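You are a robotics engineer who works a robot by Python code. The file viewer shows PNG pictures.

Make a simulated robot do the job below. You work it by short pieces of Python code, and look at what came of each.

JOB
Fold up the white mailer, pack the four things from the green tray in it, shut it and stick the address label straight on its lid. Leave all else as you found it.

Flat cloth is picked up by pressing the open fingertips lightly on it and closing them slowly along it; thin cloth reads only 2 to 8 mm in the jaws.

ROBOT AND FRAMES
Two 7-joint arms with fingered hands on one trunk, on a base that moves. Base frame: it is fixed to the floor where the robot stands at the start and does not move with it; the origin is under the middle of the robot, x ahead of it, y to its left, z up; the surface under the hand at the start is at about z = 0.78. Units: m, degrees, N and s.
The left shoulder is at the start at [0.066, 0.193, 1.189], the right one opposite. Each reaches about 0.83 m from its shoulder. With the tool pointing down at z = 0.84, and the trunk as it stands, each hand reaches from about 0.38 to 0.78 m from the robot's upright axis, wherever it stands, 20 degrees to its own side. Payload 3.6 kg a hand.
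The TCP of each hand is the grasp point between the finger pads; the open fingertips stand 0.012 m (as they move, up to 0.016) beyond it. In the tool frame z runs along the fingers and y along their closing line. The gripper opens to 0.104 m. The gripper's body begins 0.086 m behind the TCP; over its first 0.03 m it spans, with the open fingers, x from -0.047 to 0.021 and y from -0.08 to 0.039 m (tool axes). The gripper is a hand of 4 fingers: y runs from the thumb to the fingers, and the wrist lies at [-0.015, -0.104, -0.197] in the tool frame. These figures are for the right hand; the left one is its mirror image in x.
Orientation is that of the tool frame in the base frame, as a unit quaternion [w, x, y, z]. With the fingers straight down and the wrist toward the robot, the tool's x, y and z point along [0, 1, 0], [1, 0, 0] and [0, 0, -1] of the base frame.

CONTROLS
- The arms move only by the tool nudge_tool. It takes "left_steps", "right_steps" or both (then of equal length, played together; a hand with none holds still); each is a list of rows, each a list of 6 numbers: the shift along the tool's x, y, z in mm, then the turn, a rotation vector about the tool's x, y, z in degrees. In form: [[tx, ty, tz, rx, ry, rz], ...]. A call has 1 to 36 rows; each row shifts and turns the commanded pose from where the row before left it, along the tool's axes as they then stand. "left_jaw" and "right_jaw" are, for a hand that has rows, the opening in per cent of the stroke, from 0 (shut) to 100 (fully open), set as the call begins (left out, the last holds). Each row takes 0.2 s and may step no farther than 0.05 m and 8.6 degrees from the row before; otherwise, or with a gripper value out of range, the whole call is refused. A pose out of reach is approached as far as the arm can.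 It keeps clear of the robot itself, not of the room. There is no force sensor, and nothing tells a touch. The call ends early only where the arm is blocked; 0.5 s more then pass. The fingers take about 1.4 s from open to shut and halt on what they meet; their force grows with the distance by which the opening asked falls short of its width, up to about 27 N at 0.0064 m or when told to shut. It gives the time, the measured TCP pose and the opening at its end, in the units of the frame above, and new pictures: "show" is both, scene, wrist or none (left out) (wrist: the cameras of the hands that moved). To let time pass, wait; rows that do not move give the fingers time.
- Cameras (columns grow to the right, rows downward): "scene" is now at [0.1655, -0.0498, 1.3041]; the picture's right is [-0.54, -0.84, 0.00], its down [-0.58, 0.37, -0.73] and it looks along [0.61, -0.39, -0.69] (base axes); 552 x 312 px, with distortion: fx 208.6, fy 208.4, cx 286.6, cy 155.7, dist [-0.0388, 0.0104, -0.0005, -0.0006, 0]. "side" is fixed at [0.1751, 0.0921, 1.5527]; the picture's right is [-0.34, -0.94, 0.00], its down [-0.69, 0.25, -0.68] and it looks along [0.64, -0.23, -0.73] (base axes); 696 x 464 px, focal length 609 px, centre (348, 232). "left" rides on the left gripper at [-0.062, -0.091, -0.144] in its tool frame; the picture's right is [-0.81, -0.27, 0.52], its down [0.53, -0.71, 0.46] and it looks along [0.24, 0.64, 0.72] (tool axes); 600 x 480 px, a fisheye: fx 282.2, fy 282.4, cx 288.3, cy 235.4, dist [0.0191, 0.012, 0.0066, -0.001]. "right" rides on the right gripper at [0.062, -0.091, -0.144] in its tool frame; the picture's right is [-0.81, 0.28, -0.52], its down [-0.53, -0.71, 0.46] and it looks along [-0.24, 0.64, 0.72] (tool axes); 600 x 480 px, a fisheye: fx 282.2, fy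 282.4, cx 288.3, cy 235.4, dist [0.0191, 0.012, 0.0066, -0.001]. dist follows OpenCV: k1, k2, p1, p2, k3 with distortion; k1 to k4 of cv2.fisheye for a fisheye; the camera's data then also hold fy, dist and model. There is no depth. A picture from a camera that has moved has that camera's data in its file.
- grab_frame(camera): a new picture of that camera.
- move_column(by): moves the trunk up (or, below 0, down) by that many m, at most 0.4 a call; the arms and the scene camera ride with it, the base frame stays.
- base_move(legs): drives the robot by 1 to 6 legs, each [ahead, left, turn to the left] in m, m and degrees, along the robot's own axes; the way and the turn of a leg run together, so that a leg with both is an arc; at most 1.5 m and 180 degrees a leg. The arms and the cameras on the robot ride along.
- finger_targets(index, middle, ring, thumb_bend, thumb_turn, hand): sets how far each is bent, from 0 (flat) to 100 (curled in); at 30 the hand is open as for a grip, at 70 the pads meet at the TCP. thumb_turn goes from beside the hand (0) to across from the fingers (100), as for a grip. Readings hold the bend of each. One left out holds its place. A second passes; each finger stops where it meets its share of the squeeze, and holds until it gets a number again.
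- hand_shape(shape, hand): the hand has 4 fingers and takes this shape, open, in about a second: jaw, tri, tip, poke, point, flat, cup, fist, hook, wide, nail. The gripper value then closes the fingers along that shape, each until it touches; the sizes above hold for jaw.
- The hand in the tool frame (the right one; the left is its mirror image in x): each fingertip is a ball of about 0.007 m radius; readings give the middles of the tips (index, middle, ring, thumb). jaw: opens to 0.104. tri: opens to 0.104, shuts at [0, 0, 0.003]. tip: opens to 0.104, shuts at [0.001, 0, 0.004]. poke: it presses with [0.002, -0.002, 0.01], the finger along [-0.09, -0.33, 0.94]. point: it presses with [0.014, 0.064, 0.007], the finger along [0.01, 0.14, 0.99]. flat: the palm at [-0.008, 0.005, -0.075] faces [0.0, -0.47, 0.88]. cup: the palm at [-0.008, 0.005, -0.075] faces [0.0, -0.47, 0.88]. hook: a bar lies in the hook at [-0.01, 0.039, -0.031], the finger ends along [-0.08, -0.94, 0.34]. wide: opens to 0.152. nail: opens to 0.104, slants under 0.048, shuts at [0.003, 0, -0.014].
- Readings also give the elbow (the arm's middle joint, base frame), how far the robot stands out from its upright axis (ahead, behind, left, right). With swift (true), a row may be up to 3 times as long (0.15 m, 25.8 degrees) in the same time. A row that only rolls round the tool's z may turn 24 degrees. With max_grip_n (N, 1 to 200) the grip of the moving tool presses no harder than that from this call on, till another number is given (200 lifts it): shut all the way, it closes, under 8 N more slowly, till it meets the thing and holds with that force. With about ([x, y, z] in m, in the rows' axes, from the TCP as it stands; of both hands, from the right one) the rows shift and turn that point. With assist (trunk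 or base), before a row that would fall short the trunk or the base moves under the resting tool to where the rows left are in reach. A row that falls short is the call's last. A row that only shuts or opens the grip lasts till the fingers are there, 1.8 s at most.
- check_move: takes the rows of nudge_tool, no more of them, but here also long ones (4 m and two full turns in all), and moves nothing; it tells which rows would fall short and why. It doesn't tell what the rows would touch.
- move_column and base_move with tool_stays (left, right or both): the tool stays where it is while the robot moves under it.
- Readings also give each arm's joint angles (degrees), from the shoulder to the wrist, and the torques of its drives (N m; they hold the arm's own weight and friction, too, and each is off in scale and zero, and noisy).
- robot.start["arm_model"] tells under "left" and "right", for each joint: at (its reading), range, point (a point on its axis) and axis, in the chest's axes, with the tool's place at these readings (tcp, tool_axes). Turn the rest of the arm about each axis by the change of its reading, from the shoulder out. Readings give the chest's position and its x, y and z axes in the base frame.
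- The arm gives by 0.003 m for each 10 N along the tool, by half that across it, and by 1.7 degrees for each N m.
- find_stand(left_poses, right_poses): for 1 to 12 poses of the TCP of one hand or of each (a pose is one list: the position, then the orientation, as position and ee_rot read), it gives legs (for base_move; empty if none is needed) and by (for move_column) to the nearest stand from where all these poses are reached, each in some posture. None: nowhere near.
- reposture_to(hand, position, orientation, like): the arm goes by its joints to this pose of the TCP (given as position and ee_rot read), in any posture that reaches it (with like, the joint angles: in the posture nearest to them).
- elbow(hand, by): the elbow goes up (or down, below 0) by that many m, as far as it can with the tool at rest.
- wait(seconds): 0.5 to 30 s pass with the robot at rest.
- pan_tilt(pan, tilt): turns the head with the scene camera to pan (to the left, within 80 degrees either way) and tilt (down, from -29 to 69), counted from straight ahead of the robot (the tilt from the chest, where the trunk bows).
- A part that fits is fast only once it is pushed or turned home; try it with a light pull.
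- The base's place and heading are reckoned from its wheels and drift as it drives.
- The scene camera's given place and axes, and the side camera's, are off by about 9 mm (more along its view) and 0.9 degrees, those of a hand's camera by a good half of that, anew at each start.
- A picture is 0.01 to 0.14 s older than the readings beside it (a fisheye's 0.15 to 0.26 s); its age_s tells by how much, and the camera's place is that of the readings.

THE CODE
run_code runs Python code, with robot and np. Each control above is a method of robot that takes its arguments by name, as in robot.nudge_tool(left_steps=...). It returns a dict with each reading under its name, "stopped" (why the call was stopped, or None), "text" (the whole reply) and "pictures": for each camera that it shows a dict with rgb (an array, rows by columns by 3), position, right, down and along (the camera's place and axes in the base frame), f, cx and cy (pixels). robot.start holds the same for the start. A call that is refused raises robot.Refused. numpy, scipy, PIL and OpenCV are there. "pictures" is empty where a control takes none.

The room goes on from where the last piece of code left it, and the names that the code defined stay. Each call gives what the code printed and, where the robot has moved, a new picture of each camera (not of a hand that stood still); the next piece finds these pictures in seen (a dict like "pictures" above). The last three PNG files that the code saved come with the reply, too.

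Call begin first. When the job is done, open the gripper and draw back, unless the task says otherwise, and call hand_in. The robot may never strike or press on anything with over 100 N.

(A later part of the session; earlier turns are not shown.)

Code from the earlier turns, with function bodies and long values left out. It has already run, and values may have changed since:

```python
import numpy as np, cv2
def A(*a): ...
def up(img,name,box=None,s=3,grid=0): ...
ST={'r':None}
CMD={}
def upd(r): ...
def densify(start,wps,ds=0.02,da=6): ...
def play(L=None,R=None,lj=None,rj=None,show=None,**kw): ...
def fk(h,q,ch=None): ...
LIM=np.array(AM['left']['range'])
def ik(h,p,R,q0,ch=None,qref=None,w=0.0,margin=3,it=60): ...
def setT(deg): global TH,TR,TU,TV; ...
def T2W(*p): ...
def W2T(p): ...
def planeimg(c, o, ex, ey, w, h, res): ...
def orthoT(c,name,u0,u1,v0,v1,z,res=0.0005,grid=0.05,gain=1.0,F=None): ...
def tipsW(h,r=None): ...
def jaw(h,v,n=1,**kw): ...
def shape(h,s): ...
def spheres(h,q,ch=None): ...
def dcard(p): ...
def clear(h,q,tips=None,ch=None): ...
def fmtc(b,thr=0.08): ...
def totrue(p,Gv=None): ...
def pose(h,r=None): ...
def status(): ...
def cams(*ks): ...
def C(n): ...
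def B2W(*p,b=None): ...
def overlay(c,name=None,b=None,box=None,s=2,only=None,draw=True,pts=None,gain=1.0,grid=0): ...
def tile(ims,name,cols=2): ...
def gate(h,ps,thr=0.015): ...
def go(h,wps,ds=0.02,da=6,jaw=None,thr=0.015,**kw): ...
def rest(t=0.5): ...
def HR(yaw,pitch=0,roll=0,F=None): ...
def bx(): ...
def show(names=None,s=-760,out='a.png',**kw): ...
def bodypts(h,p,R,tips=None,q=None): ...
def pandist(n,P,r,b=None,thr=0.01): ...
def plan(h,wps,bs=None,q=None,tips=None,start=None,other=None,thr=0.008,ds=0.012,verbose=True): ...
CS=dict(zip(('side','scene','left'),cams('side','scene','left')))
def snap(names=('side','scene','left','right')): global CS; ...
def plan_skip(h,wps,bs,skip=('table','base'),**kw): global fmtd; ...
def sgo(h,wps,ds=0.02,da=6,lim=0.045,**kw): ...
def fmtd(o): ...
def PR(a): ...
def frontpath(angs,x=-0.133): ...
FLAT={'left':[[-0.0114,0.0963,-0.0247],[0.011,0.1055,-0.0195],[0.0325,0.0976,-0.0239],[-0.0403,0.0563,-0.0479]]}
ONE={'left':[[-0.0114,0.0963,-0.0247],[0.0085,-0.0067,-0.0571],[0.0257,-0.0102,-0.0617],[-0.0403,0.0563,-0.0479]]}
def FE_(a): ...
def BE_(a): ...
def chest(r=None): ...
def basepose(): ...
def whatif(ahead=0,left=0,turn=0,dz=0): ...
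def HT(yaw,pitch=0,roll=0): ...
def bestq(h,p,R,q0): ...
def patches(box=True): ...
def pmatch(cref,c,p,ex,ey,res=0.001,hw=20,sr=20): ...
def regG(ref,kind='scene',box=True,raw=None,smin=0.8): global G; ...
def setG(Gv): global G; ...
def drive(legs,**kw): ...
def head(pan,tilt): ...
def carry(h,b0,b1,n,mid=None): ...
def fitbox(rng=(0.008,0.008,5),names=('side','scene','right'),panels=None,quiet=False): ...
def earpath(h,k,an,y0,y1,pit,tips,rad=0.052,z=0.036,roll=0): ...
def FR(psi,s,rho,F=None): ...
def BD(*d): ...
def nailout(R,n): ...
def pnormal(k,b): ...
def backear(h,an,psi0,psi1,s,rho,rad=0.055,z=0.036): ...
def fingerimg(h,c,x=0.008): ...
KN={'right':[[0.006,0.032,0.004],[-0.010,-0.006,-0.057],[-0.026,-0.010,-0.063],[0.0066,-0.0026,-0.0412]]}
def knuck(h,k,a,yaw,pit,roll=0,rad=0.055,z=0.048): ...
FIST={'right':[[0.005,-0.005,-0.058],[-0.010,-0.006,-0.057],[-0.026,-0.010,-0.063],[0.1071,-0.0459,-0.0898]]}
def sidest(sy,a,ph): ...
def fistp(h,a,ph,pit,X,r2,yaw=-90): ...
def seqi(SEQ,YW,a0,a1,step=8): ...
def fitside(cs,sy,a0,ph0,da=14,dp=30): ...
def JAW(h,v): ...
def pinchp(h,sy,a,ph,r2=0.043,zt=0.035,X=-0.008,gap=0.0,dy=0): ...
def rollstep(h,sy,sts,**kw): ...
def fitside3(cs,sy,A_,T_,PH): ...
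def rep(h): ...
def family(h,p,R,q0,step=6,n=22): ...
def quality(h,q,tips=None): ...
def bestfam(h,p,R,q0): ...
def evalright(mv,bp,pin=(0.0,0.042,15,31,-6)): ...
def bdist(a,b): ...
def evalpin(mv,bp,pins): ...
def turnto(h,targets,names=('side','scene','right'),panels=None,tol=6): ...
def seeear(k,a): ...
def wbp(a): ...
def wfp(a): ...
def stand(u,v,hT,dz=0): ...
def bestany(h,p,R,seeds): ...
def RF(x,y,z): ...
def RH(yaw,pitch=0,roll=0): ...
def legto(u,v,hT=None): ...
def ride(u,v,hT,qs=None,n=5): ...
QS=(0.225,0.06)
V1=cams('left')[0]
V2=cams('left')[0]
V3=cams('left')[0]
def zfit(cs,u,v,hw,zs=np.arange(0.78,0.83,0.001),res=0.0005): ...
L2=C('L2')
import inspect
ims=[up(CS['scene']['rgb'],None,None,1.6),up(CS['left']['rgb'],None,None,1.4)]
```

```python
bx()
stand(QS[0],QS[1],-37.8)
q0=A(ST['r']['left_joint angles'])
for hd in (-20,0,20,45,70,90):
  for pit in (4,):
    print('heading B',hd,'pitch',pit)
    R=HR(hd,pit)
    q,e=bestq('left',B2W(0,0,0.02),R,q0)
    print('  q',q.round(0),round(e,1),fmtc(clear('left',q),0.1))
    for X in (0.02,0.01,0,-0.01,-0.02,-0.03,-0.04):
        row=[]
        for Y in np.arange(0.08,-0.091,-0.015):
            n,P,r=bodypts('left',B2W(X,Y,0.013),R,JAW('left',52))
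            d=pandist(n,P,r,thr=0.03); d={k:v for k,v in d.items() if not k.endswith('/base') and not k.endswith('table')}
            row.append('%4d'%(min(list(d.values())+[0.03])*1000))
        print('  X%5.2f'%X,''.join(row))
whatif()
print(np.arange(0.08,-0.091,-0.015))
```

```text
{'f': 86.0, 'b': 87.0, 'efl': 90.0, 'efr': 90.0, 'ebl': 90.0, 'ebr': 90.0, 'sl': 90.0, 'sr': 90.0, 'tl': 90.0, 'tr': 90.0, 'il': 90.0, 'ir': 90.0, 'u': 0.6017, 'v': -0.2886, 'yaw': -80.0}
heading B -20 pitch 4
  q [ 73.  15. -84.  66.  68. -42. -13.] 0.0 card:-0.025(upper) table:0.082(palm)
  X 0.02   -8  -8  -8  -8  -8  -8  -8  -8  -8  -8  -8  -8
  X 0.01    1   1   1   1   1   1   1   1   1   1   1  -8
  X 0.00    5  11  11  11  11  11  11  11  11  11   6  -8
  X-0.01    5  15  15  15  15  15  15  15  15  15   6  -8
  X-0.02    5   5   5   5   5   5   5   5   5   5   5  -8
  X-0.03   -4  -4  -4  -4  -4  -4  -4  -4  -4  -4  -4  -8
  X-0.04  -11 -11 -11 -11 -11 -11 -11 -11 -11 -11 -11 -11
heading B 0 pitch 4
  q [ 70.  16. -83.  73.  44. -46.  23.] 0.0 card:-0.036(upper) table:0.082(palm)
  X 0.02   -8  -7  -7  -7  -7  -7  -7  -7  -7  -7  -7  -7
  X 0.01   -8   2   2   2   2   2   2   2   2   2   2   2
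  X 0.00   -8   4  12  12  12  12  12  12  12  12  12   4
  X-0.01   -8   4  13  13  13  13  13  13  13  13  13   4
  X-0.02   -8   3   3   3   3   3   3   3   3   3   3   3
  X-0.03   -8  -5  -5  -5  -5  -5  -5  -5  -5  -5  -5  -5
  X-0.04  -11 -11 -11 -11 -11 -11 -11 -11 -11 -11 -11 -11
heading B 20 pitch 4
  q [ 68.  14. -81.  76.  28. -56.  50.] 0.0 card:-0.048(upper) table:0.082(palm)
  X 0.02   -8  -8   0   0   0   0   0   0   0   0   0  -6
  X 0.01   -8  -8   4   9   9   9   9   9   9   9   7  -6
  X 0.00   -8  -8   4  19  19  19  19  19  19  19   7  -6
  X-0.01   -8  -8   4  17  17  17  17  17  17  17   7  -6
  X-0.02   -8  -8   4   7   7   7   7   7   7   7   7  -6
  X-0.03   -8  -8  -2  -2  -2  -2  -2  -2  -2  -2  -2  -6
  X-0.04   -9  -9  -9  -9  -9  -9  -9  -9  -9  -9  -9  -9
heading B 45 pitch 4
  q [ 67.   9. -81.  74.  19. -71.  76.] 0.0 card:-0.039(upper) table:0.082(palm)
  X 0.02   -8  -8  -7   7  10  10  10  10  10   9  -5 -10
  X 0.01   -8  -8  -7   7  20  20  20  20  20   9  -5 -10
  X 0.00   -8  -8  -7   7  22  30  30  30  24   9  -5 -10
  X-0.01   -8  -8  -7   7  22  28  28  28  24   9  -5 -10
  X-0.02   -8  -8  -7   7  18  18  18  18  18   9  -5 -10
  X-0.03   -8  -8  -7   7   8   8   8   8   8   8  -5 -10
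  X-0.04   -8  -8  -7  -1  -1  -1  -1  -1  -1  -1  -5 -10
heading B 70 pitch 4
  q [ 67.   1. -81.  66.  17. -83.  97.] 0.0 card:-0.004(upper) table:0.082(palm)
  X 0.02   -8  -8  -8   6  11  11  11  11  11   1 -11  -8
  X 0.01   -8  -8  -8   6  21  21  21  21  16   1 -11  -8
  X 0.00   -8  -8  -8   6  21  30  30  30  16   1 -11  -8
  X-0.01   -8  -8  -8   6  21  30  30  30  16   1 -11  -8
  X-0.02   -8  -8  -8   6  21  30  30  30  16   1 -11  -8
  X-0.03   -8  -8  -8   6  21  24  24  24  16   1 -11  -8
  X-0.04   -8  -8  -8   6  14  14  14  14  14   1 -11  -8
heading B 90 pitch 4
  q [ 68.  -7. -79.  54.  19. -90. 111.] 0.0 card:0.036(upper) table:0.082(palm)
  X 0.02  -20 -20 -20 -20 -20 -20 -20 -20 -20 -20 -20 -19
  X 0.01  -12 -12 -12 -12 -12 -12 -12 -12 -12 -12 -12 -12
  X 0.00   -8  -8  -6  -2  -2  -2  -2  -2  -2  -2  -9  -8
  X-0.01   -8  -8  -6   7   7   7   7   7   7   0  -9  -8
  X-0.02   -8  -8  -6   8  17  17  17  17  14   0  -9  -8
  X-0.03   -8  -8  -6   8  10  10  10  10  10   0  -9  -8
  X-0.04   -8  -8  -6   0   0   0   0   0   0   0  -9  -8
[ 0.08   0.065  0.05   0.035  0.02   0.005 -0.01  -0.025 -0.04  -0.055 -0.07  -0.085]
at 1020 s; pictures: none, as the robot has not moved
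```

```python
whatif()
q0=A(ST['r']['left_joint angles'])
pl=T2W(0.80,0.30,0.95); Rl=HT(0,4)
ql,e=bestq('left',pl,Rl,q0); print(ql.round(0),e)
for (su,sv) in ((0.225,0.06),(0.225,0.0),(0.225,-0.06),(0.18,-0.06),(0.225,-0.12)):
    print('== stand',su,sv); ride(su,sv,-37.8,qs={'left':ql})
    stand(su,sv,-37.8)
    p,R,_,_=fk('left',ql); print('start',W2T(p))
    for hd in (0,45,70):
        wps=[(B2W(-0.03,0.03,0.17),HR(hd,4)),(B2W(-0.005,0.0,0.013),HR(hd,4))]
        plan('left',wps,q=ql,tips=JAW('left',50),start=(p,R),other=False,ds=0.03)
whatif()
```

```text
[ 63.  79. -64. 117.  42. -73.  84.] 0.0007867206821535498
== stand 0.225 0.06
ride {'l:card': np.float64(0.069), 'l:block': np.float64(0.08)}
start [0.8049 0.1027 0.95  ]
0 q [ 80  28 -74  96  54 -64  24]  card:0.033(fore)  | 
1 q [ 68  16 -81  73  43 -46  21]  card:-0.045(upper)  | index_tip/base:0 middle_tip/base:0 index_tip/table:3 middle_tip/table:3 ring_tip/base:4 thumb_tip/base:5 middle/base:6 index/base:8
0 q [ 78  20 -74  99  32 -89  73]  card:0.014(upper)  | 
1 q [ 67   9 -83  74  19 -70  77]  card:-0.045(upper)  | index_tip/base:0 middle_tip/base:0 index_tip/table:3 middle_tip/table:3 ring_tip/base:4 thumb_tip/base:5 middle/base:6 index/base:8
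0 q [  78   13  -74   93   28 -104   94]  card:0.003(upper)  | 
1 q [ 67   2 -83  66  18 -83  98]  card:-0.027(upper)  | index_tip/base:0 middle_tip/base:0 index_tip/table:3 middle_tip/table:3 ring_tip/base:4 thumb_tip/base:5 middle/base:6 index/base:8
== stand 0.225 0.0
ride {'l:card': np.float64(0.069), 'l:block': np.float64(0.075)}
start [0.8049 0.0427 0.95  ]
0 q [ 77  39 -74 108  54 -64  26]  card:0.037(fore)  | 
1 q [ 64  27 -80  87  39 -47  25]  card:-0.037(upper)  | index_tip/base:0 middle_tip/base:0 index_tip/table:3 middle_tip/table:3 ring_tip/base:4 thumb_tip/base:5 middle/base:6 index/base:8
0 q [ 74  30 -73 112  32 -91  75]  card:0.018(upper)  | 
1 q [ 63  20 -83  89  16 -73  80]  card:-0.057(upper)  | index_tip/base:0 middle_tip/base:0 index_tip/table:3 middle_tip/table:3 ring_tip/base:4 thumb_tip/base:5 middle/base:6 index/base:8
0 q [  74   23  -73  107   29 -107   97]  card:0.004(upper)  | 
1 q [ 64  13 -83  83  16 -88 101]  card:-0.034(upper)  | index_tip/base:0 middle_tip/base:0 index_tip/table:3 middle_tip/table:3 ring_tip/base:4 thumb_tip/base:5 middle/base:6 index/base:8
== stand 0.225 -0.06
ride {'l:card': np.float64(0.069), 'l:block': np.float64(0.075)}
start [ 0.8049 -0.0173  0.95  ]
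0 q [ 74  50 -72 118  54 -62  26]  card:0.042(fore)  | 
1 q [ 60  37 -79  98  36 -47  27]  card:-0.030(upper)  | index_tip/base:0 middle_tip/base:0 index_tip/table:3 middle_tip/table:3 ring_tip/base:4 thumb_tip/base:5 middle/base:6 index/base:8
0 q [ 71  40 -72 123  32 -91  76]  card:0.023(upper)  | 
1 q [ 59  30 -82 102  13 -75  81]  card:-0.048(upper)  | index_tip/base:0 middle_tip/base:0 index_tip/table:3 middle_tip/table:3 ring_tip/base:4 thumb_tip/base:5 middle/base:6 index/base:8
0 q [  71   33  -72  120   29 -109   98]  card:0.010(upper)  | 
1 q [ 60  23 -83  97  14 -90 103]  card:-0.027(upper)  | index_tip/base:0 middle_tip/base:0 index_tip/table:3 middle_tip/table:3 ring_tip/base:4 thumb_tip/base:5 middle/base:6 index/base:8
== stand 0.18 -0.06
ride {'l:card': np.float64(0.047), 'l:block': np.float64(0.083)}
start [ 0.7599 -0.0173  0.95  ]
0 q [ 75  50 -71 110  61 -59  17]  card:0.031(fore)  | 
1 q [ 62  38 -78  91  45 -43  17]  card:-0.034(upper)  | index_tip/base:0 middle_tip/base:0 index_tip/table:3 middle_tip/table:3 ring_tip/base:4 thumb_tip/base:5 middle/base:6 index/base:8
0 q [ 72  43 -70 117  35 -85  71]  card:0.014(upper)  | 
1 q [ 60  32 -79  96  17 -69  76]  card:-0.037(upper)  | index_tip/base:0 middle_tip/base:0 index_tip/table:3 middle_tip/table:3 ring_tip/base:4 thumb_tip/base:5 middle/base:6 index/base:8
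0 q [  72   36  -71  114   31 -102   93]  card:0.001(upper)  | 
1 q [ 62  25 -80  92  16 -85  99]  card:-0.030(upper)  | index_tip/base:0 middle_tip/base:0 index_tip/table:3 middle_tip/table:3 ring_tip/base:4 thumb_tip/base:5 middle/base:6 index/base:8
== stand 0.225 -0.12
ride {'l:card': np.float64(0.069), 'l:block': np.float64(0.075), 'r:wallR': np.float64(0.082)}
start [ 0.8049 -0.0773  0.95  ]
0 q [ 70  61 -71 127  56 -58  24]    | 
1 q [ 56  47 -78 107  34 -45  27]  card:-0.024(upper)  | index_tip/base:0 middle_tip/base:0 index_tip/table:3 middle_tip/table:3 ring_tip/base:4 thumb_tip/base:5 middle/base:6 index/base:8
0 q [ 67  52 -71 133  32 -89  77]  card:0.031(upper)  | 
1 q [ 54  40 -81 111  10 -74  82]  card:-0.046(upper)  | index_tip/base:0 middle_tip/base:0 index_tip/table:3 middle_tip/table:3 ring_tip/base:4 thumb_tip/base:5 middle/base:6 index/base:8
0 q [  67   43  -71  130   29 -108   99]  card:0.016(upper)  | 
1 q [ 56  33 -83 108  11 -91 105]  card:-0.022(upper)  | index_tip/base:0 middle_tip/base:0 index_tip/table:3 middle_tip/table:3 ring_tip/base:4 thumb_tip/base:5 middle/base:6 index/base:8
at 1020 s; pictures: none, as the robot has not moved
```

```python
def famtab(h,p,R,q0,every=2):
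    q,e=bestq(h,p,R,q0); F=family(h,p,R,q)
    for x in F[::every]:
        qq=x if np.ndim(x)==1 and len(x)==7 else x[0]
        pts=fk(h,qq)[2]; print('   ',np.round(qq).astype(int),'el',W2T(pts[3]).round(3),fmtc(clear(h,qq),0.12))
for (su,sv,hT) in ((0.225,0.06,-37.8),(0.225,-0.06,-37.8),(0.225,-0.12,-37.8)):
    stand(su,sv,hT); print('==',su,sv,hT)
    famtab('left',B2W(-0.005,0,0.013),HR(0,4),A(68,16,-81,73,43,-46,21),3)
whatif()
print(LIM)
```

```text
== 0.225 0.06 -37.8
    [ 68  16 -81  73  43 -46  21] el [0.604 0.086 1.079] card:-0.045(upper) table:0.075(palm)
    [ 61  14 -68  73  38 -51  13] el [0.582 0.092 1.053] card:-0.050(upper) table:0.075(palm)
    [ 54  11 -56  73  33 -56   5] el [0.555 0.092 1.03 ] card:-0.036(upper) table:0.075(palm)
    [ 48   6 -44  73  27 -60  -3] el [0.524 0.087 1.012] card:-0.016(upper) table:0.075(palm)
    [ 43   0 -33  73  20 -63 -12] el [0.491 0.076 1.   ] card:0.006(fore) table:0.075(palm)
    [ 39  -7 -22  73  13 -66 -21] el [0.458 0.06  0.995] card:0.031(fore) table:0.075(palm)
    [ 37 -15 -11  73   6 -67 -30] el [0.427 0.04  0.997] card:0.061(fore) table:0.075(palm)
    [ 73  16 -89  73  46 -42  27] el [0.615 0.08  1.098] card:-0.023(upper) table:0.075(palm)
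    [  80   16 -101   73   49  -37   35] el [0.627 0.067 1.127] card:0.008(upper) table:0.075(palm)
    [  88   14 -114   73   52  -31   44] el [0.633 0.05  1.156] card:0.037(upper) table:0.075(palm)
    [  94   10 -125   73   53  -25   54] el [0.632 0.03  1.183] card:0.065(upper) table:0.075(palm)
    [  99    6 -135   73   51  -19   66] el [0.625 0.01  1.205] card:0.088(fore) table:0.075(palm)
    [ 102    2 -143   73   45  -15   79] el [ 0.616 -0.007  1.222] card:0.099(fore) table:0.075(palm)
== 0.225 -0.06 -37.8
    [ 61  37 -81  98  36 -47  28] el [0.628 0.084 1.083] card:-0.026(upper) table:0.075(palm)
    [ 53  35 -69  98  36 -51  19] el [0.605 0.092 1.056] card:-0.051(upper) table:0.075(palm)
    [ 44  32 -57  98  34 -56  11] el [0.577 0.095 1.029] card:-0.055(upper) table:0.075(palm)
    [ 37  27 -45  98  32 -61   2] el [0.543 0.092 1.005] card:-0.036(upper) table:0.075(palm)
    [ 31  20 -34  98  28 -66  -7] el [0.506 0.081 0.984] card:-0.011(upper) table:0.075(palm)
    [ 26  12 -24  98  24 -70 -17] el [0.466 0.063 0.968] card:0.018(upper) table:0.075(palm)
    [ 23   3 -15  98  19 -74 -27] el [0.427 0.037 0.961] card:0.051(fore) table:0.075(palm)
    [ 21  -7  -6  98  13 -77 -37] el [0.391 0.005 0.962] card:0.088(fore) table:0.075(palm)
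    [ 67  38 -89  98  36 -44  34] el [0.641 0.076 1.101] card:-0.005(upper) table:0.075(palm)
    [  76   37 -101   98   35  -39   43] el [0.656 0.061 1.128] card:0.025(upper) table:0.075(palm)
    [  84   35 -112   98   33  -35   53] el [0.667 0.043 1.155] card:0.054(upper) table:0.075(palm)
    [  92   32 -122   98   29  -31   64] el [0.673 0.022 1.181] card:0.079(upper) table:0.075(palm)
    [  97   28 -131   98   24  -28   77] el [0.674 0.    1.203] card:0.097(fore) table:0.075(palm)
    [ 102   24 -139   98   17  -26   90] el [ 0.672 -0.022  1.223] card:0.110(fore) table:0.075(palm)
== 0.225 -0.12 -37.8
    [ 58  47 -81 107  34 -44  29] el [0.628 0.079 1.097] card:-0.017(upper) table:0.075(palm)
    [ 49  46 -69 107  35 -48  21] el [0.607 0.088 1.072] card:-0.049(upper) table:0.075(palm)
    [ 40  42 -57 107  35 -52  13] el [0.581 0.093 1.047] card:-0.052(upper) table:0.075(palm)
    [ 32  37 -45 107  34 -57   4] el [0.55  0.092 1.022] card:-0.035(upper) table:0.075(palm)
    [ 25  31 -34 107  33 -63  -5] el [0.514 0.084 0.998] card:-0.013(upper) table:0.075(palm)
    [ 20  22 -24 107  30 -68 -14] el [0.475 0.068 0.977] card:0.012(fore) table:0.075(palm)
    [ 16  13 -15 107  26 -73 -24] el [0.434 0.042 0.962] card:0.043(fore) table:0.075(palm)
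    [ 14   3  -6 107  21 -77 -35] el [0.396 0.009 0.956] card:0.079(fore) table:0.075(palm)
    [ 64  48 -89 107  33 -41  35] el [0.64  0.072 1.112] card:0.003(upper) table:0.075(palm)
    [  73   47 -101  107   31  -38   44] el [0.655 0.057 1.136] card:0.031(upper) table:0.075(palm)
    [  82   45 -112  107   27  -35   53] el [0.668 0.04  1.159] card:0.057(upper) table:0.075(palm)
    [  90   43 -123  107   22  -32   64] el [0.676 0.02  1.181] card:0.083(fore) table:0.075(palm)
    [  96   39 -132  107   16  -30   76] el [ 0.682 -0.001  1.202] card:0.097(fore) table:0.075(palm)
    [ 101   35 -140  107    9  -28   89] el [ 0.684 -0.024  1.221] card:0.111(fore) table:0.075(palm)
[[ -66.  170.]
 [ -23.  147.]
 [-147.  147.]
 [   2.  144.]
 [-164.  164.]
 [-115.  115.]
 [-172.  172.]]
at 1020 s; pictures: none, as the robot has not moved
```

```python
src='''
def hgo(h,wps,ds=0.02,da=6,lim=0.05,chunk=4,thr=0.012,**kw):
    ps=densify(CMD[h],wps,ds,da); tries=0
    while ps:
        q=A(ST['r'][h+'_joint angles']); k=0
        for pp,RR in ps[:chunk]:
            q,e,pts=ik(h,pp,RR,q,it=10); c=armcard(h,q)
            if c<lim and tries<3: break
            k+=1
        if k:
            gate(h,ps[:k],thr); r=play(L=ps[:k],**kw) if h=='left' else play(R=ps[:k],**kw); ps=ps[k:]; tries=0
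            if r['stopped']: return r
        else:
            z0=ST['r'][h+'_elbow'][2]; upd(robot.elbow(hand=h,by=0.03)); tries+=1; print('elbow up',W2T(totrue(ST['r'][h+'_elbow'])).round(3))
            if ST['r'][h+'_elbow'][2]-z0<0.004: tries=3
    return ST['r']
def armcard(h,q):
    return min(dcard(W2T(c))-r for n,c,r in spheres(h,q)[0] if n in('upper','fore'))
def cardparts(h,q):
    return {n+str(i):round(dcard(W2T(c))-r,3) for i,(n,c,r) in enumerate(spheres(h,q)[0]) if dcard(W2T(c))-r<0.06}
'''
open('lib21.py','w').write(src); exec(src)
whatif(); q0=A(ST['r']['left_joint angles'])
for nm,p,R in (('A',T2W(0.85,0.325,0.797),HT(17,0)),('B0',T2W(0.749,0.397,0.797),HT(0,6)),('B20',T2W(0.749,0.397,0.797),HT(-20,6)),('Bfar',T2W(0.80,0.397,0.797),HT(0,4)),('T',T2W(0.813,0.227,0.797),HT(0,4)),('Y',T2W(0.745,0.322,0.797),HT(-108,2))):
    print(nm); q,e=bestq('left',p,R,q0); print(q.round(0),e)
    for qq in family('left',p,R,q)[::3]:
        pts=fk('left',qq)[2]; print('   ',np.round(qq).astype(int),'el',W2T(pts[3]).round(3),cardparts('left',qq))
```

```text
(0.006), 'fore5': np.float64(-0.01), 'fore6': np.float64(0.037)}
B20
[ 45.  85. -79. 106.  17. -32.  88.] 0.0008929848526763074
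    [ 45  85 -79 106  17 -32  88] el [0.585 0.61  1.22 ] {'fore4': np.float64(0.002), 'fore5': np.float64(-0.014), 'fore6': np.float64(0.046)}
    [ 33  84 -66 106  18 -32  86] el [0.581 0.613 1.216] {'fore4': np.float64(0.0), 'fore5': np.float64(-0.015), 'fore6': np.float64(0.046)}
    [ 21  83 -53 106  19 -33  83] el [0.576 0.616 1.211] {'fore4': np.float64(-0.002), 'fore5': np.float64(-0.017), 'fore6': np.float64(0.046)}
    [  9  82 -40 106  21 -34  79] el [0.569 0.62  1.204] {'fore4': np.float64(-0.004), 'fore5': np.float64(-0.019), 'fore6': np.float64(0.046)}
    [ -1  79 -27 106  23 -35  74] el [0.559 0.625 1.193] {'fore4': np.float64(-0.008), 'fore5': np.float64(-0.022), 'fore6': np.float64(0.046)}
    [ -9  75 -15 106  26 -37  65] el [0.542 0.631 1.175] {'fore4': np.float64(-0.013), 'fore5': np.float64(-0.025), 'fore6': np.float64(0.046)}
    [-13  67  -5 106  30 -41  54] el [0.517 0.635 1.147] {'fore4': np.float64(-0.017), 'fore5': np.float64(-0.029), 'fore6': np.float64(0.046)}
    [-14  58   3 106  32 -46  42] el [0.488 0.631 1.113] {'fore4': np.float64(-0.019), 'fore5': np.float64(-0.033), 'fore6': np.float64(0.046)}
    [ 53  85 -88 106  16 -32  90] el [0.587 0.608 1.222] {'fore4': np.float64(0.003), 'fore5': np.float64(-0.013), 'fore6': np.float64(0.046)}
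    [  65   85 -101  106   15  -31   92] el [0.591 0.605 1.226] {'fore4': np.float64(0.005), 'fore5': np.float64(-0.012), 'fore6': np.float64(0.046)}
    [  77   84 -114  106   14  -31   94] el [0.594 0.602 1.229] {'fore4': np.float64(0.006), 'fore5': np.float64(-0.011), 'fore6': np.float64(0.046)}
    [  89   83 -127  106   13  -31   98] el [0.599 0.598 1.234] {'fore4': np.float64(0.009), 'fore5': np.float64(-0.009), 'fore6': np.float64(0.046)}
    [ 100   82 -140  106   10  -30  102] el [0.605 0.592 1.239] {'fore4': np.float64(0.012), 'fore5': np.float64(-0.007), 'fore6': np.float64(0.046)}
Bfar
[ 47.  79. -75. 100.  23. -44.  97.] 0.0005274454517792115
    [ 47  79 -75 100  23 -44  97] el [0.595 0.592 1.196] {'fore3': np.float64(0.058), 'fore4': np.float64(0.003), 'fore5': np.float64(0.013)}
    [ 36  78 -62 100  24 -45  93] el [0.588 0.597 1.187] {'fore3': np.float64(0.053), 'fore4': np.float64(-0.002), 'fore5': np.float64(0.011)}
    [ 25  76 -48 100  24 -46  89] el [0.579 0.601 1.176] {'fore3': np.float64(0.048), 'fore4': np.float64(-0.008), 'fore5': np.float64(0.008)}
    [ 15  73 -35 100  24 -48  84] el [0.567 0.606 1.161] {'fore3': np.float64(0.041), 'fore4': np.float64(-0.015), 'fore5': np.float64(0.005)}
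    [  7  68 -22 100  24 -51  77] el [0.549 0.609 1.139] {'fore3': np.float64(0.034), 'fore4': np.float64(-0.024), 'fore5': np.float64(0.002)}
    [  2  61 -10 100  24 -54  67] el [0.525 0.607 1.109] {'fore3': np.float64(0.029), 'fore4': np.float64(-0.031), 'fore5': np.float64(-0.001)}
    [  0  52   0 100  22 -58  56] el [0.498 0.596 1.074] {'fore3': np.float64(0.023), 'fore4': np.float64(-0.039), 'fore5': np.float64(-0.004)}
    [  1  42   8 100  20 -62  44] el [0.472 0.573 1.039] {'fore3': np.float64(0.01), 'fore4': np.float64(-0.048), 'fore5': np.float64(-0.007)}
    [ 55  79 -84 100  23 -43  99] el [0.599 0.589 1.201] {'fore4': np.float64(0.006), 'fore5': np.float64(0.014)}
    [ 66  79 -97 100  22 -42 102] el [0.606 0.585 1.209] {'fore4': np.float64(0.01), 'fore5': np.float64(0.016)}
    [  78   79 -111  100   22  -41  106] el [0.612 0.579 1.216] {'fore4': np.float64(0.015), 'fore5': np.float64(0.018)}
    [  89   77 -124  100   21  -40  110] el [0.619 0.572 1.225] {'fore4': np.float64(0.02), 'fore5': np.float64(0.021)}
    [ 100   75 -138  100   20  -39  115] el [0.628 0.562 1.235] {'fore4': np.float64(0.027), 'fore5': np.float64(0.024)}
T
[ 57.  54. -71.  90.  26. -64.  89.] 5.880858711169877e-05
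    [ 57  54 -71  90  26 -64  89] el [0.627 0.488 1.119] {'upper1': np.float64(0.039), 'upper2': np.float64(0.001), 'fore3': np.float64(0.018), 'fore4': np.float64(0.018), 'fore5': np.float64(0.037)}
    [ 48  52 -57  90  22 -66  83] el [0.61  0.491 1.096] {'upper1': np.float64(0.028), 'upper2': np.float64(-0.027), 'fore3': np.float64(0.001), 'fore4': np.float64(0.011), 'fore5': np.float64(0.034)}
    [ 41  48 -44  90  19 -69  76] el [0.59  0.49  1.071] {'upper1': np.float64(0.024), 'upper2': np.float64(-0.05), 'fore3': np.float64(-0.009), 'fore4': np.float64(0.006), 'fore5': np.float64(0.032)}
    [ 34  42 -32  90  14 -71  68] el [0.567 0.482 1.044] {'upper1': np.float64(0.028), 'upper2': np.float64(-0.04), 'fore3': np.float64(-0.017), 'fore4': np.float64(0.001), 'fore5': np.float64(0.028)}
    [ 30  34 -20  90   9 -73  58] el [0.541 0.467 1.018] {'upper1': np.float64(0.037), 'upper2': np.float64(-0.028), 'fore3': np.float64(-0.027), 'fore4': np.float64(-0.006), 'fore5': np.float64(0.024)}
    [ 27  26 -10  90   3 -74  49] el [0.514 0.442 0.995] {'upper1': np.float64(0.048), 'upper2': np.float64(-0.013), 'fore3': np.float64(-0.039), 'fore4': np.float64(-0.014), 'fore5': np.float64(0.019)}
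    [ 26  17   0  90  -3 -74  39] el [0.488 0.41  0.979] {'upper2': np.float64(0.003), 'fore3': np.float64(-0.047), 'fore4': np.float64(-0.023), 'fore5': np.float64(0.014)}
    [ 27   8  10  90  -9 -73  28] el [0.466 0.372 0.97 ] {'upper2': np.float64(0.019), 'fore3': np.float64(-0.034), 'fore4': np.float64(-0.032), 'fore5': np.float64(0.008)}
    [ 63  55 -80  90  27 -62  93] el [0.636 0.484 1.134] {'upper1': np.float64(0.047), 'upper2': np.float64(0.019), 'fore3': np.float64(0.029), 'fore4': np.float64(0.022), 'fore5': np.float64(0.038)}
    [ 73  56 -93  90  30 -59  99] el [0.649 0.475 1.156] {'upper2': np.float64(0.044), 'fore3': np.float64(0.046), 'fore4': np.float64(0.03), 'fore5': np.float64(0.041)}
    [  82   55 -107   90   32  -56  105] el [0.66  0.463 1.177] {'fore4': np.float64(0.038), 'fore5': np.float64(0.044)}
    [  91   52 -120   90   34  -53  112] el [0.67  0.447 1.198] {'fore4': np.float64(0.046), 'fore5': np.float64(0.046)}
    [  99   48 -134   90   36  -49  119] el [0.678 0.426 1.22 ] {'fore4': np.float64(0.054), 'fore5': np.float64(0.049)}
Y
[ 50.  70. -68.  79. 121. -46. -90.] 0.0002025234045392165
    [ 50  70 -68  79 121 -46 -90] el [0.609 0.562 1.165] {'fore3': np.float64(0.046), 'fore4': np.float64(0.039)}
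    [ 41  69 -54  79 115 -50 -87] el [0.599 0.565 1.151] {'upper2': np.float64(0.051), 'fore3': np.float64(0.035), 'fore4': np.float64(0.033)}
    [ 32  66 -41  79 108 -54 -85] el [0.588 0.567 1.134] {'upper2': np.float64(0.039), 'fore3': np.float64(0.023), 'fore4': np.float64(0.026)}
    [ 26  61 -28  79 101 -60 -83] el [0.574 0.566 1.112] {'upper1': np.float64(0.057), 'upper2': np.float64(0.028), 'fore3': np.float64(0.009), 'fore4': np.float64(0.02)}
    [ 21  55 -16  79  93 -67 -82] el [0.558 0.559 1.087] {'upper1': np.float64(0.052), 'upper2': np.float64(0.018), 'fore3': np.float64(-0.003), 'fore4': np.float64(0.015)}
    [ 19  48  -5  79  84 -74 -82] el [0.541 0.545 1.059] {'upper1': np.float64(0.051), 'upper2': np.float64(0.01), 'fore3': np.float64(-0.014), 'fore4': np.float64(0.012), 'fore5': np.float64(0.06)}
    [ 19  40   5  79  75 -83 -84] el [0.525 0.523 1.033] {'upper1': np.float64(0.053), 'upper2': np.float64(-0.001), 'fore3': np.float64(-0.029), 'fore4': np.float64(0.011), 'fore5': np.float64(0.059)}
    [ 21  32  15  79  65 -91 -87] el [0.513 0.494 1.011] {'upper1': np.float64(0.054), 'upper2': np.float64(-0.006), 'fore3': np.float64(-0.033), 'fore4': np.float64(0.01), 'fore5': np.float64(0.058)}
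    [ 56  71 -77  79 125 -44 -92] el [0.614 0.559 1.174] {'fore3': np.float64(0.052), 'fore4': np.float64(0.043)}
    [ 66  71 -90  79 131 -42 -95] el [0.622 0.553 1.186] {'fore4': np.float64(0.049)}
    [  76   71 -103   79  138  -39  -98] el [0.63  0.547 1.197] {'fore4': np.float64(0.055)}
    [  85   70 -116   79  145  -37 -103] el [0.637 0.539 1.208] {}
    [  93   68 -128   79  154  -35 -108] el [0.645 0.529 1.218] {}
at 1020 s; pictures: none, as the robot has not moved
```

```python
shape('left','tri'); jaw('left',72); print(np.round(ST['r']['left_fingertips'],4).tolist(),ST['r']['left_width'])
plan('left',[(T2W(0.813,0.25,0.95),HT(5,8)),(T2W(0.813,0.229,0.88),HT(5,4))])
hgo('left',[(T2W(0.813,0.25,0.95),HT(5,8)),(T2W(0.813,0.229,0.88),HT(5,4))],lim=0.055)
rest(); status()
snap(('scene','left')); V4=CS['left']
tile([up(CS['left']['rgb'],None,None,1.4),orthoT(CS['left'],None,0.72,0.92,0.16,0.38,0.808,res=0.0004,grid=0.02)],'a.png')
```

```text
[[-0.0076, 0.0435, 0.0042], [0.0093, 0.0444, 0.004], [0.0245, -0.0071, -0.056], [0.0013, -0.0459, 0.003]] 0.0754
0 q [ 68  67 -63 108  45 -82  84]    | 
1 q [ 63  60 -67 102  32 -77  90]  card:0.034(fore)  | 
elbow up [0.646 0.525 1.202]
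elbow up [0.656 0.5   1.208]
elbow up [0.666 0.492 1.236]
left T [0.8133 0.2267 0.8808] q [  98   60 -113  102   42  -66  106] el [0.667 0.482 1.228] err [ 0.3 -2.3  0.8] [-0.3  0.3  0.2] w 0.0756 card:0.060(fore)
right T [ 0.2205 -0.104   0.7202] q [-29  32  -2 114   5 -31  28] el [-0.098  0.052  1.061] err [ 0.7  1.  -1. ] [ 0. -0. -0.] w 0.036
at 1030 s; pictures: scene, left, side, a.png
```

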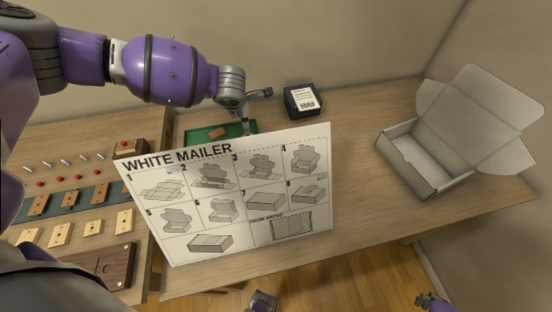

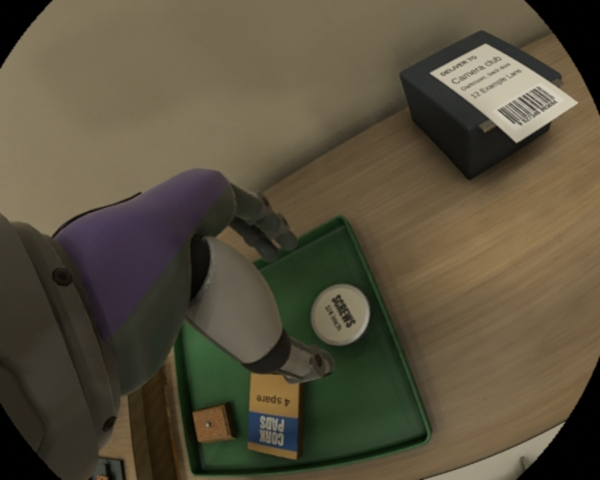

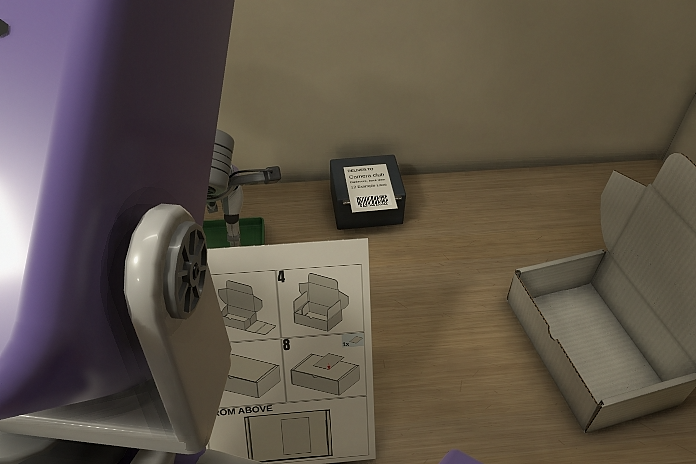

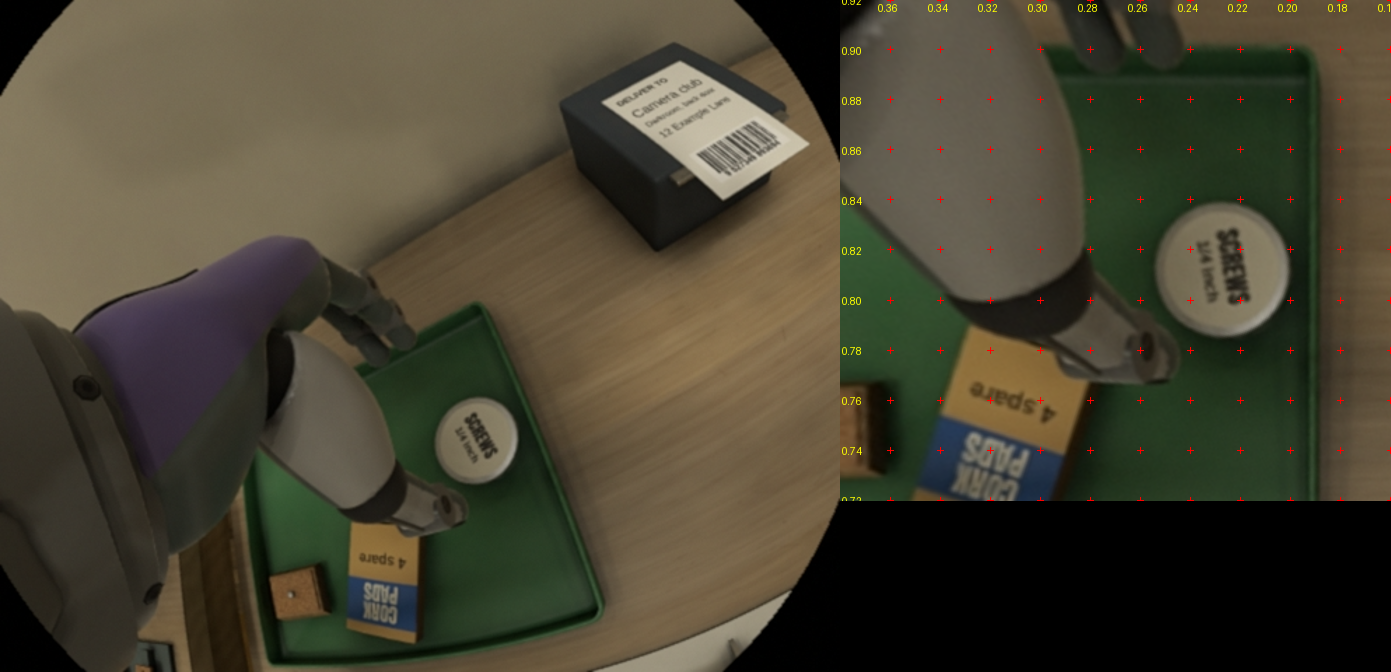

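```python
hgo('left',[(T2W(0.8125,0.228,0.83),HT(5,3)),(T2W(0.8125,0.228,0.799),HT(5,3))],lim=0.04,ds=0.012)
rest(); status(); print(W2T(tipsW('left')).round(4))
snap(('left',))
overlay(CS['left'],'a.png',box=(150,150,500,450),s=2.5,draw=False,pts=tipsW('left'))
```

```text
left T [0.8119 0.2272 0.8007] q [  87   52 -114   90   34  -59  113] el [0.665 0.449 1.187] err [-0.6 -0.8  1.7] [-0.   0.2  0. ] w 0.0756 card:0.041(fore) table:0.080(palm)
right T [ 0.2206 -0.1039  0.7202] q [-28  32  -2 114   5 -31  28] el [-0.095  0.056  1.06 ] err [ 0.8  1.  -1. ] [ 0. -0. -0.] w 0.036 
[[0.8569 0.2226 0.7939]
 [0.855  0.2404 0.7943]
 [0.8054 0.2522 0.8561]
 [0.7659 0.2245 0.8002]]
at 1033 s; pictures: scene, left, side, a.png
```

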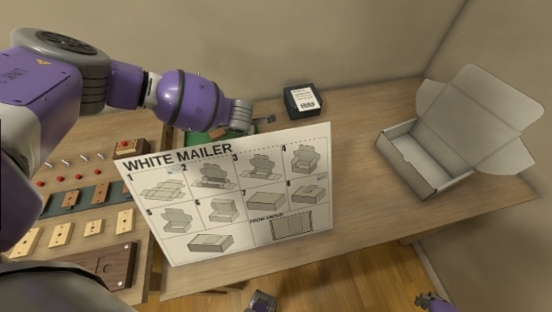

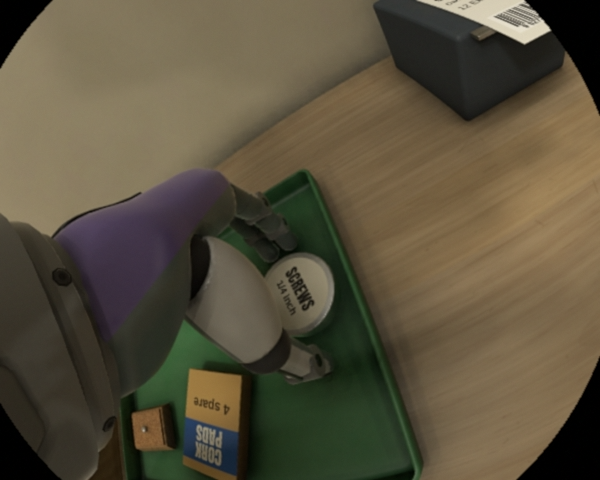

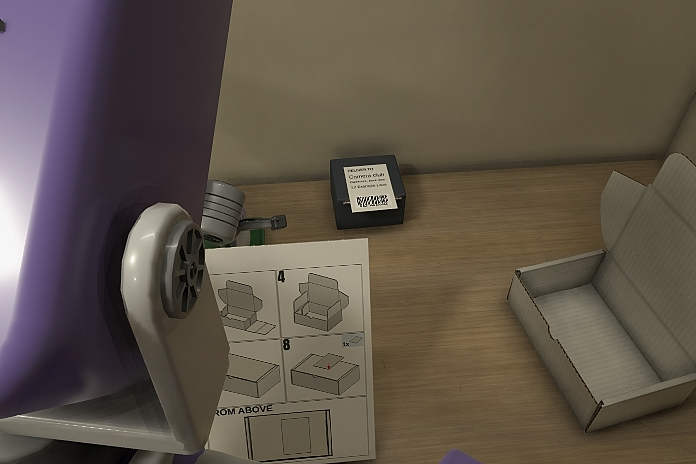

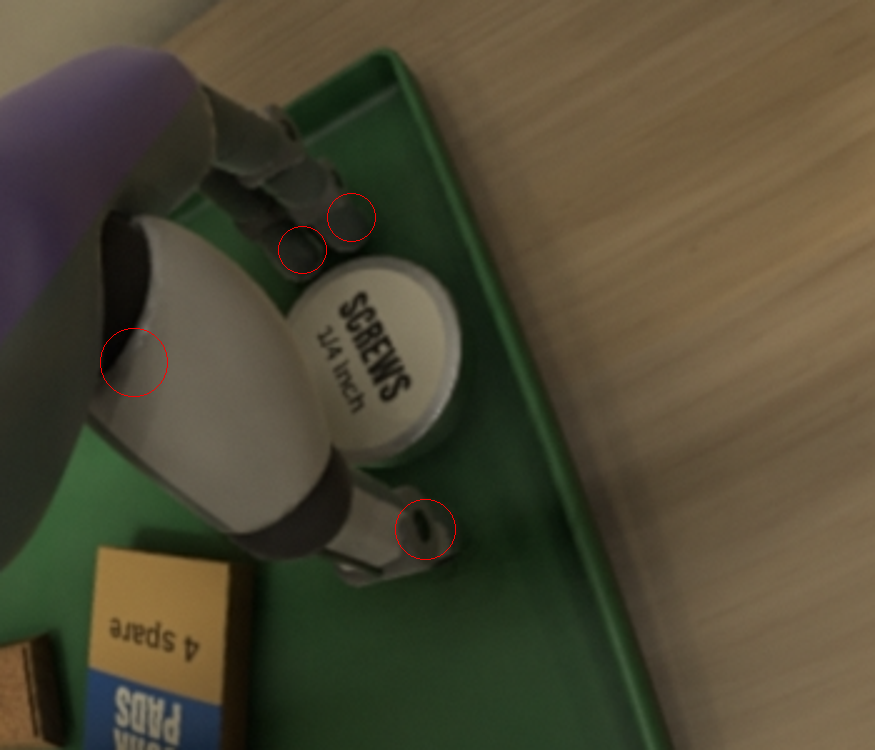

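```python
go('left',[(T2W(0.8135,0.228,0.797),HT(5,1.5))],ds=0.01)
jaw('left',0,max_grip_n=12); rest(); print('w',ST['r']['left_width'],W2T(tipsW('left')).round(4)); GP=pose('left'); print(W2T(GP[0]))
hgo('left',[(T2W(0.8135,0.235,0.85),HT(5,3))],lim=0.03,ds=0.012); rest(); status()
snap(('left',))
overlay(CS['left'],'a.png',box=(150,150,500,450),s=2.5,draw=False,pts=tipsW('left'))
```

```text
w 0.0484 [[0.8437 0.2216 0.7946]
 [0.8413 0.2387 0.7941]
 [0.8049 0.2523 0.858 ]
 [0.7787 0.2241 0.7961]]
[0.8125 0.2275 0.7988]
left T [0.8128 0.2342 0.8504] q [  93   58 -113   99   37  -63  109] el [0.667 0.475 1.215] err [-0.7 -0.8  0.4] [0.  0.  0.1] w 0.0471 card:0.048(fore)
right T [ 0.2206 -0.104   0.7202] q [-28  32  -2 114   5 -31  28] el [-0.095  0.056  1.06 ] err [ 0.8  0.9 -1. ] [ 0. -0. -0.] w 0.036
at 1038 s; pictures: scene, left, side, a.png
```

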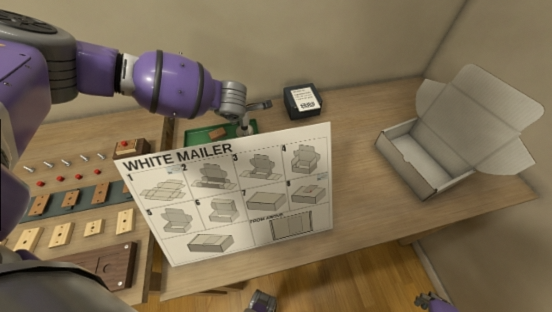

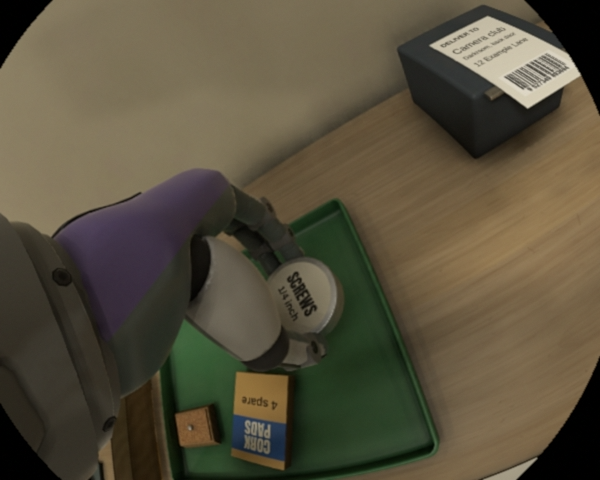

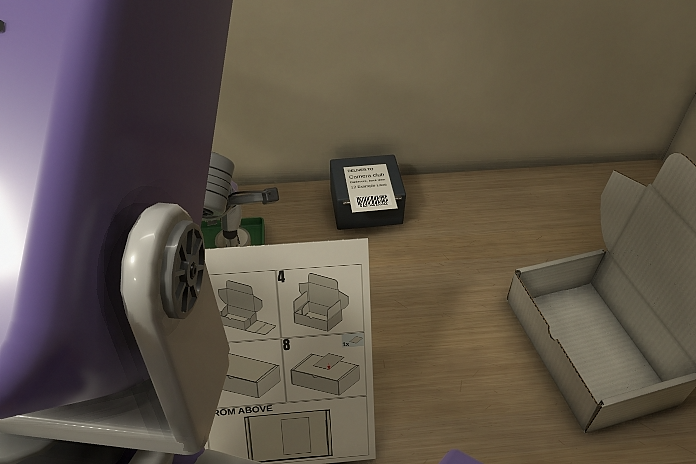

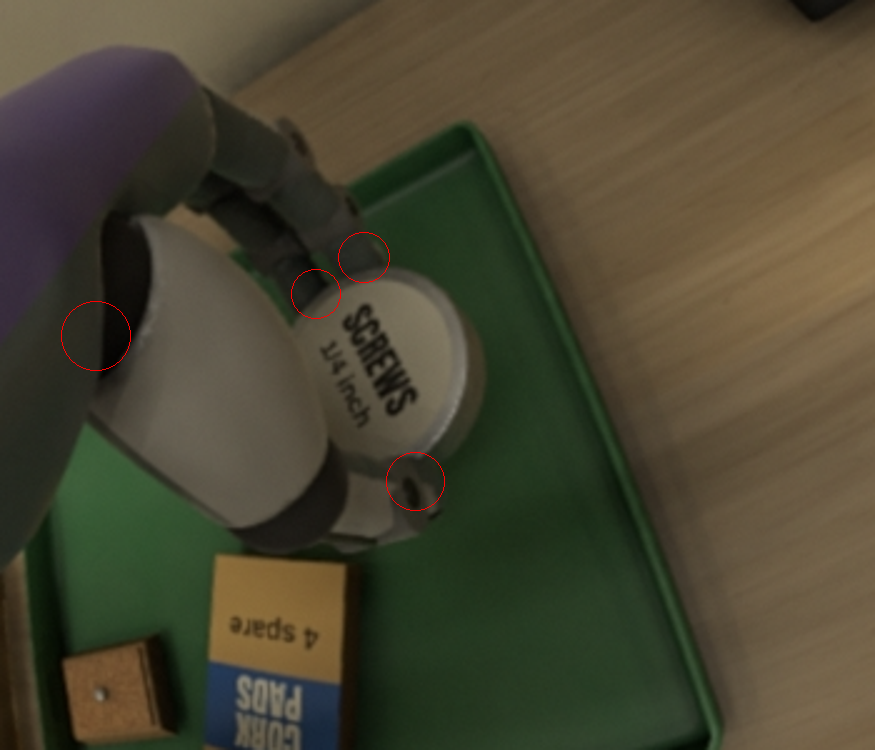

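```python
hgo('left',[(T2W(0.80,0.24,0.95),HT(0,4))],lim=0.05); rest(); print('w',ST['r']['left_width'])
m=ride(QS[0],QS[1]-0.02,-37.8)
REF=cams('scene')[0]; REFP=REF
if m>0.04:
    drive([legto(QS[0],QS[1]-0.02)]); g=regG(REF); 
    if g is not None: setG(g)
    status(); print(W2T(basepose()[0]),basepose()[1]+14)
    snap(('side','scene','left')); show(('side','scene','left'),s=-600)
```

```text
w 0.047
ride {'l:card': np.float64(0.089), 'l:block': np.float64(0.079)}
base [0.2282, -0.0075, -51.6]
regG n 36 G [0.0015 0.0079 0.1098] med px 0.54
left T [0.8067 0.0236 0.951 ] q [ 105   68 -110  112   46  -71   96] el [0.657 0.304 1.253] err [0. 0. 0.] [ 0. -0.  0.] w 0.047 block:0.079(tip)
right T [ 0.2241 -0.3211  0.7207] q [-28  32  -2 114   5 -31  28] el [-0.096 -0.163  1.064] err [0. 0. 0.] [ 0. -0.  0.] w 0.036 
[0.2237 0.0395 0.    ] -37.70984298114911
at 1043 s; pictures: scene, right, left, side, a.png
```

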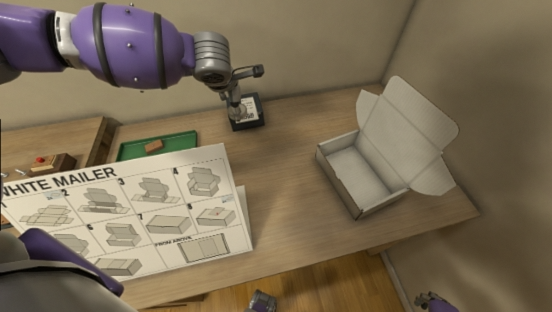

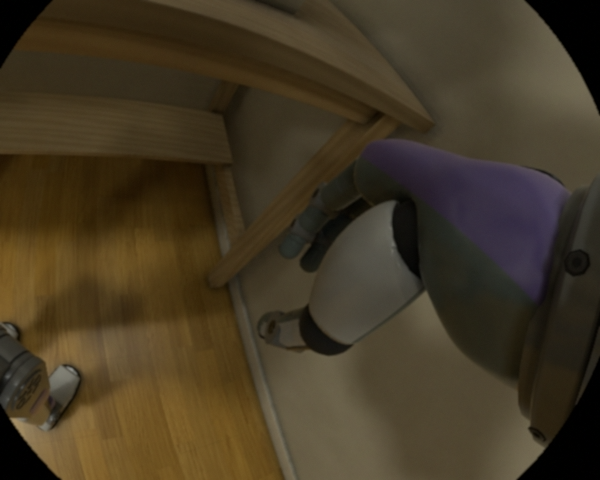

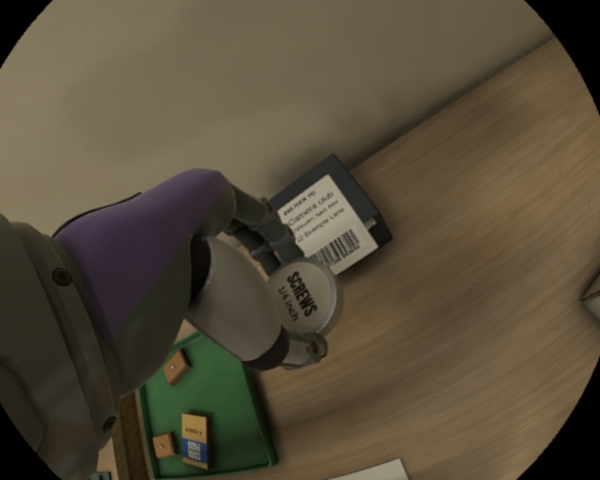

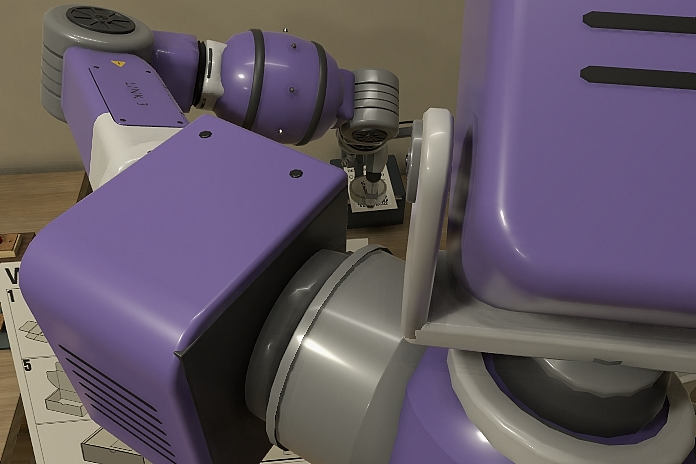

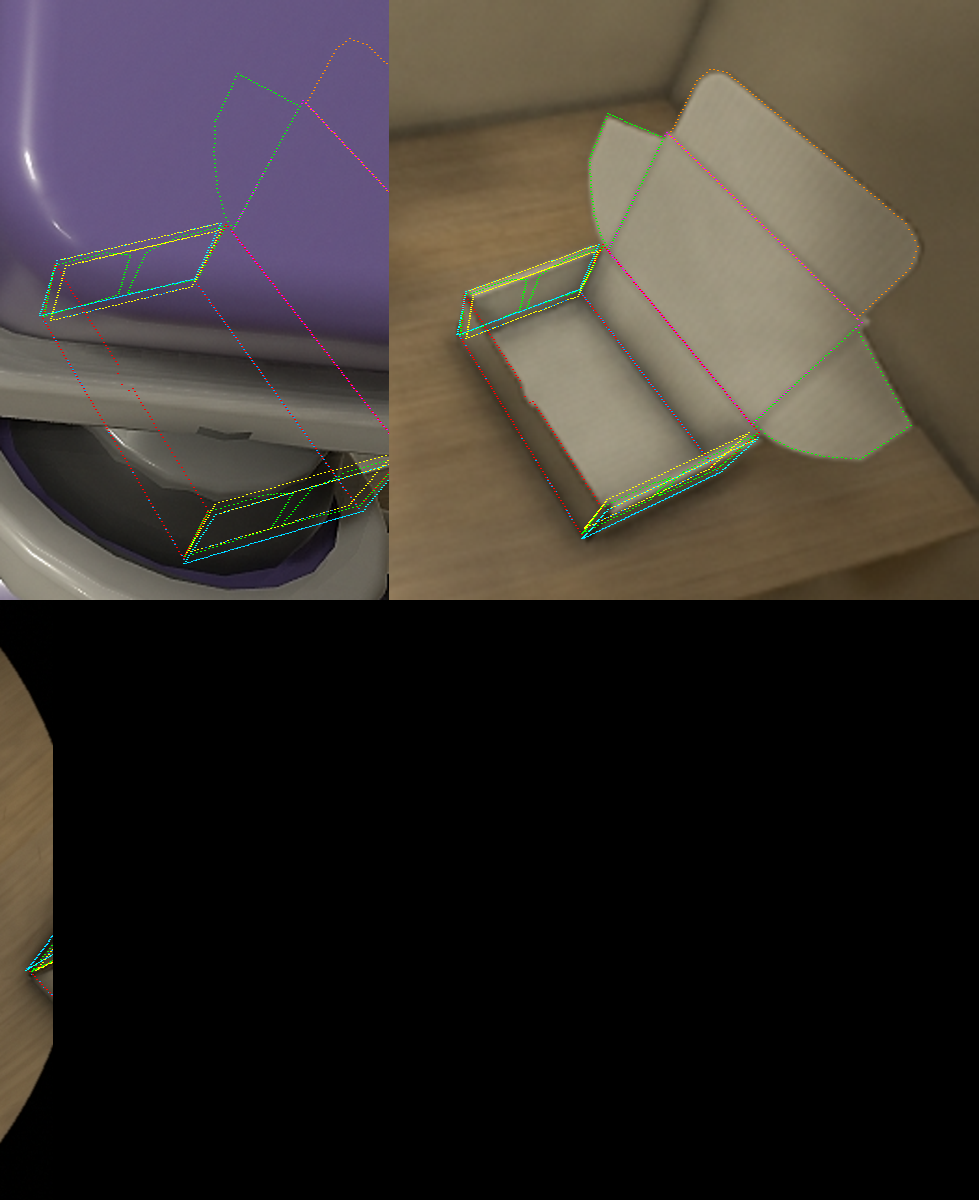

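```python
Rd=HR(62,2,-5)
wps=[(T2W(0.70,-0.12,0.95),HR(70,3)),(B2W(-0.01,-0.02,0.15),Rd),(B2W(0.012,-0.02,0.10),Rd),(B2W(0.026,-0.02,0.018),Rd)]
plan('left',wps,thr=0.02)
hgo('left',wps[:2],lim=0.06); rest(); status()
snap(('scene','left')); show(('scene','left'),s=-700,pts=tipsW('left'))
```

```text
0 q [ 102   43 -108  115   45  -82  109]    | 
1 q [  97   13 -104   99   43  -85  116]    | 
2 q [  92    8 -107   88   39  -79  115]    | 
3 q [  83    2 -110   70   34  -69  115]  card:0.041(upper)  | middle_tip/base:5 index_tip/base:8 thumb_tip/base:9 middle/base:11 index/base:15 index/b:17 thumb/base:20
left T [ 0.5794 -0.2809  0.9341] q [  96   13 -104   99   43  -85  117] el [0.642 0.018 1.209] err [-0.8  1.3  1.1] [-0.1  0.1  0.2] w 0.047 
right T [ 0.2242 -0.321   0.7208] q [-28  32  -2 114   5 -31  28] el [-0.093 -0.16   1.065] err [0.1 0.1 0.1] [ 0. -0.  0.] w 0.036
at 1051 s; pictures: scene, left, side, a.png
```

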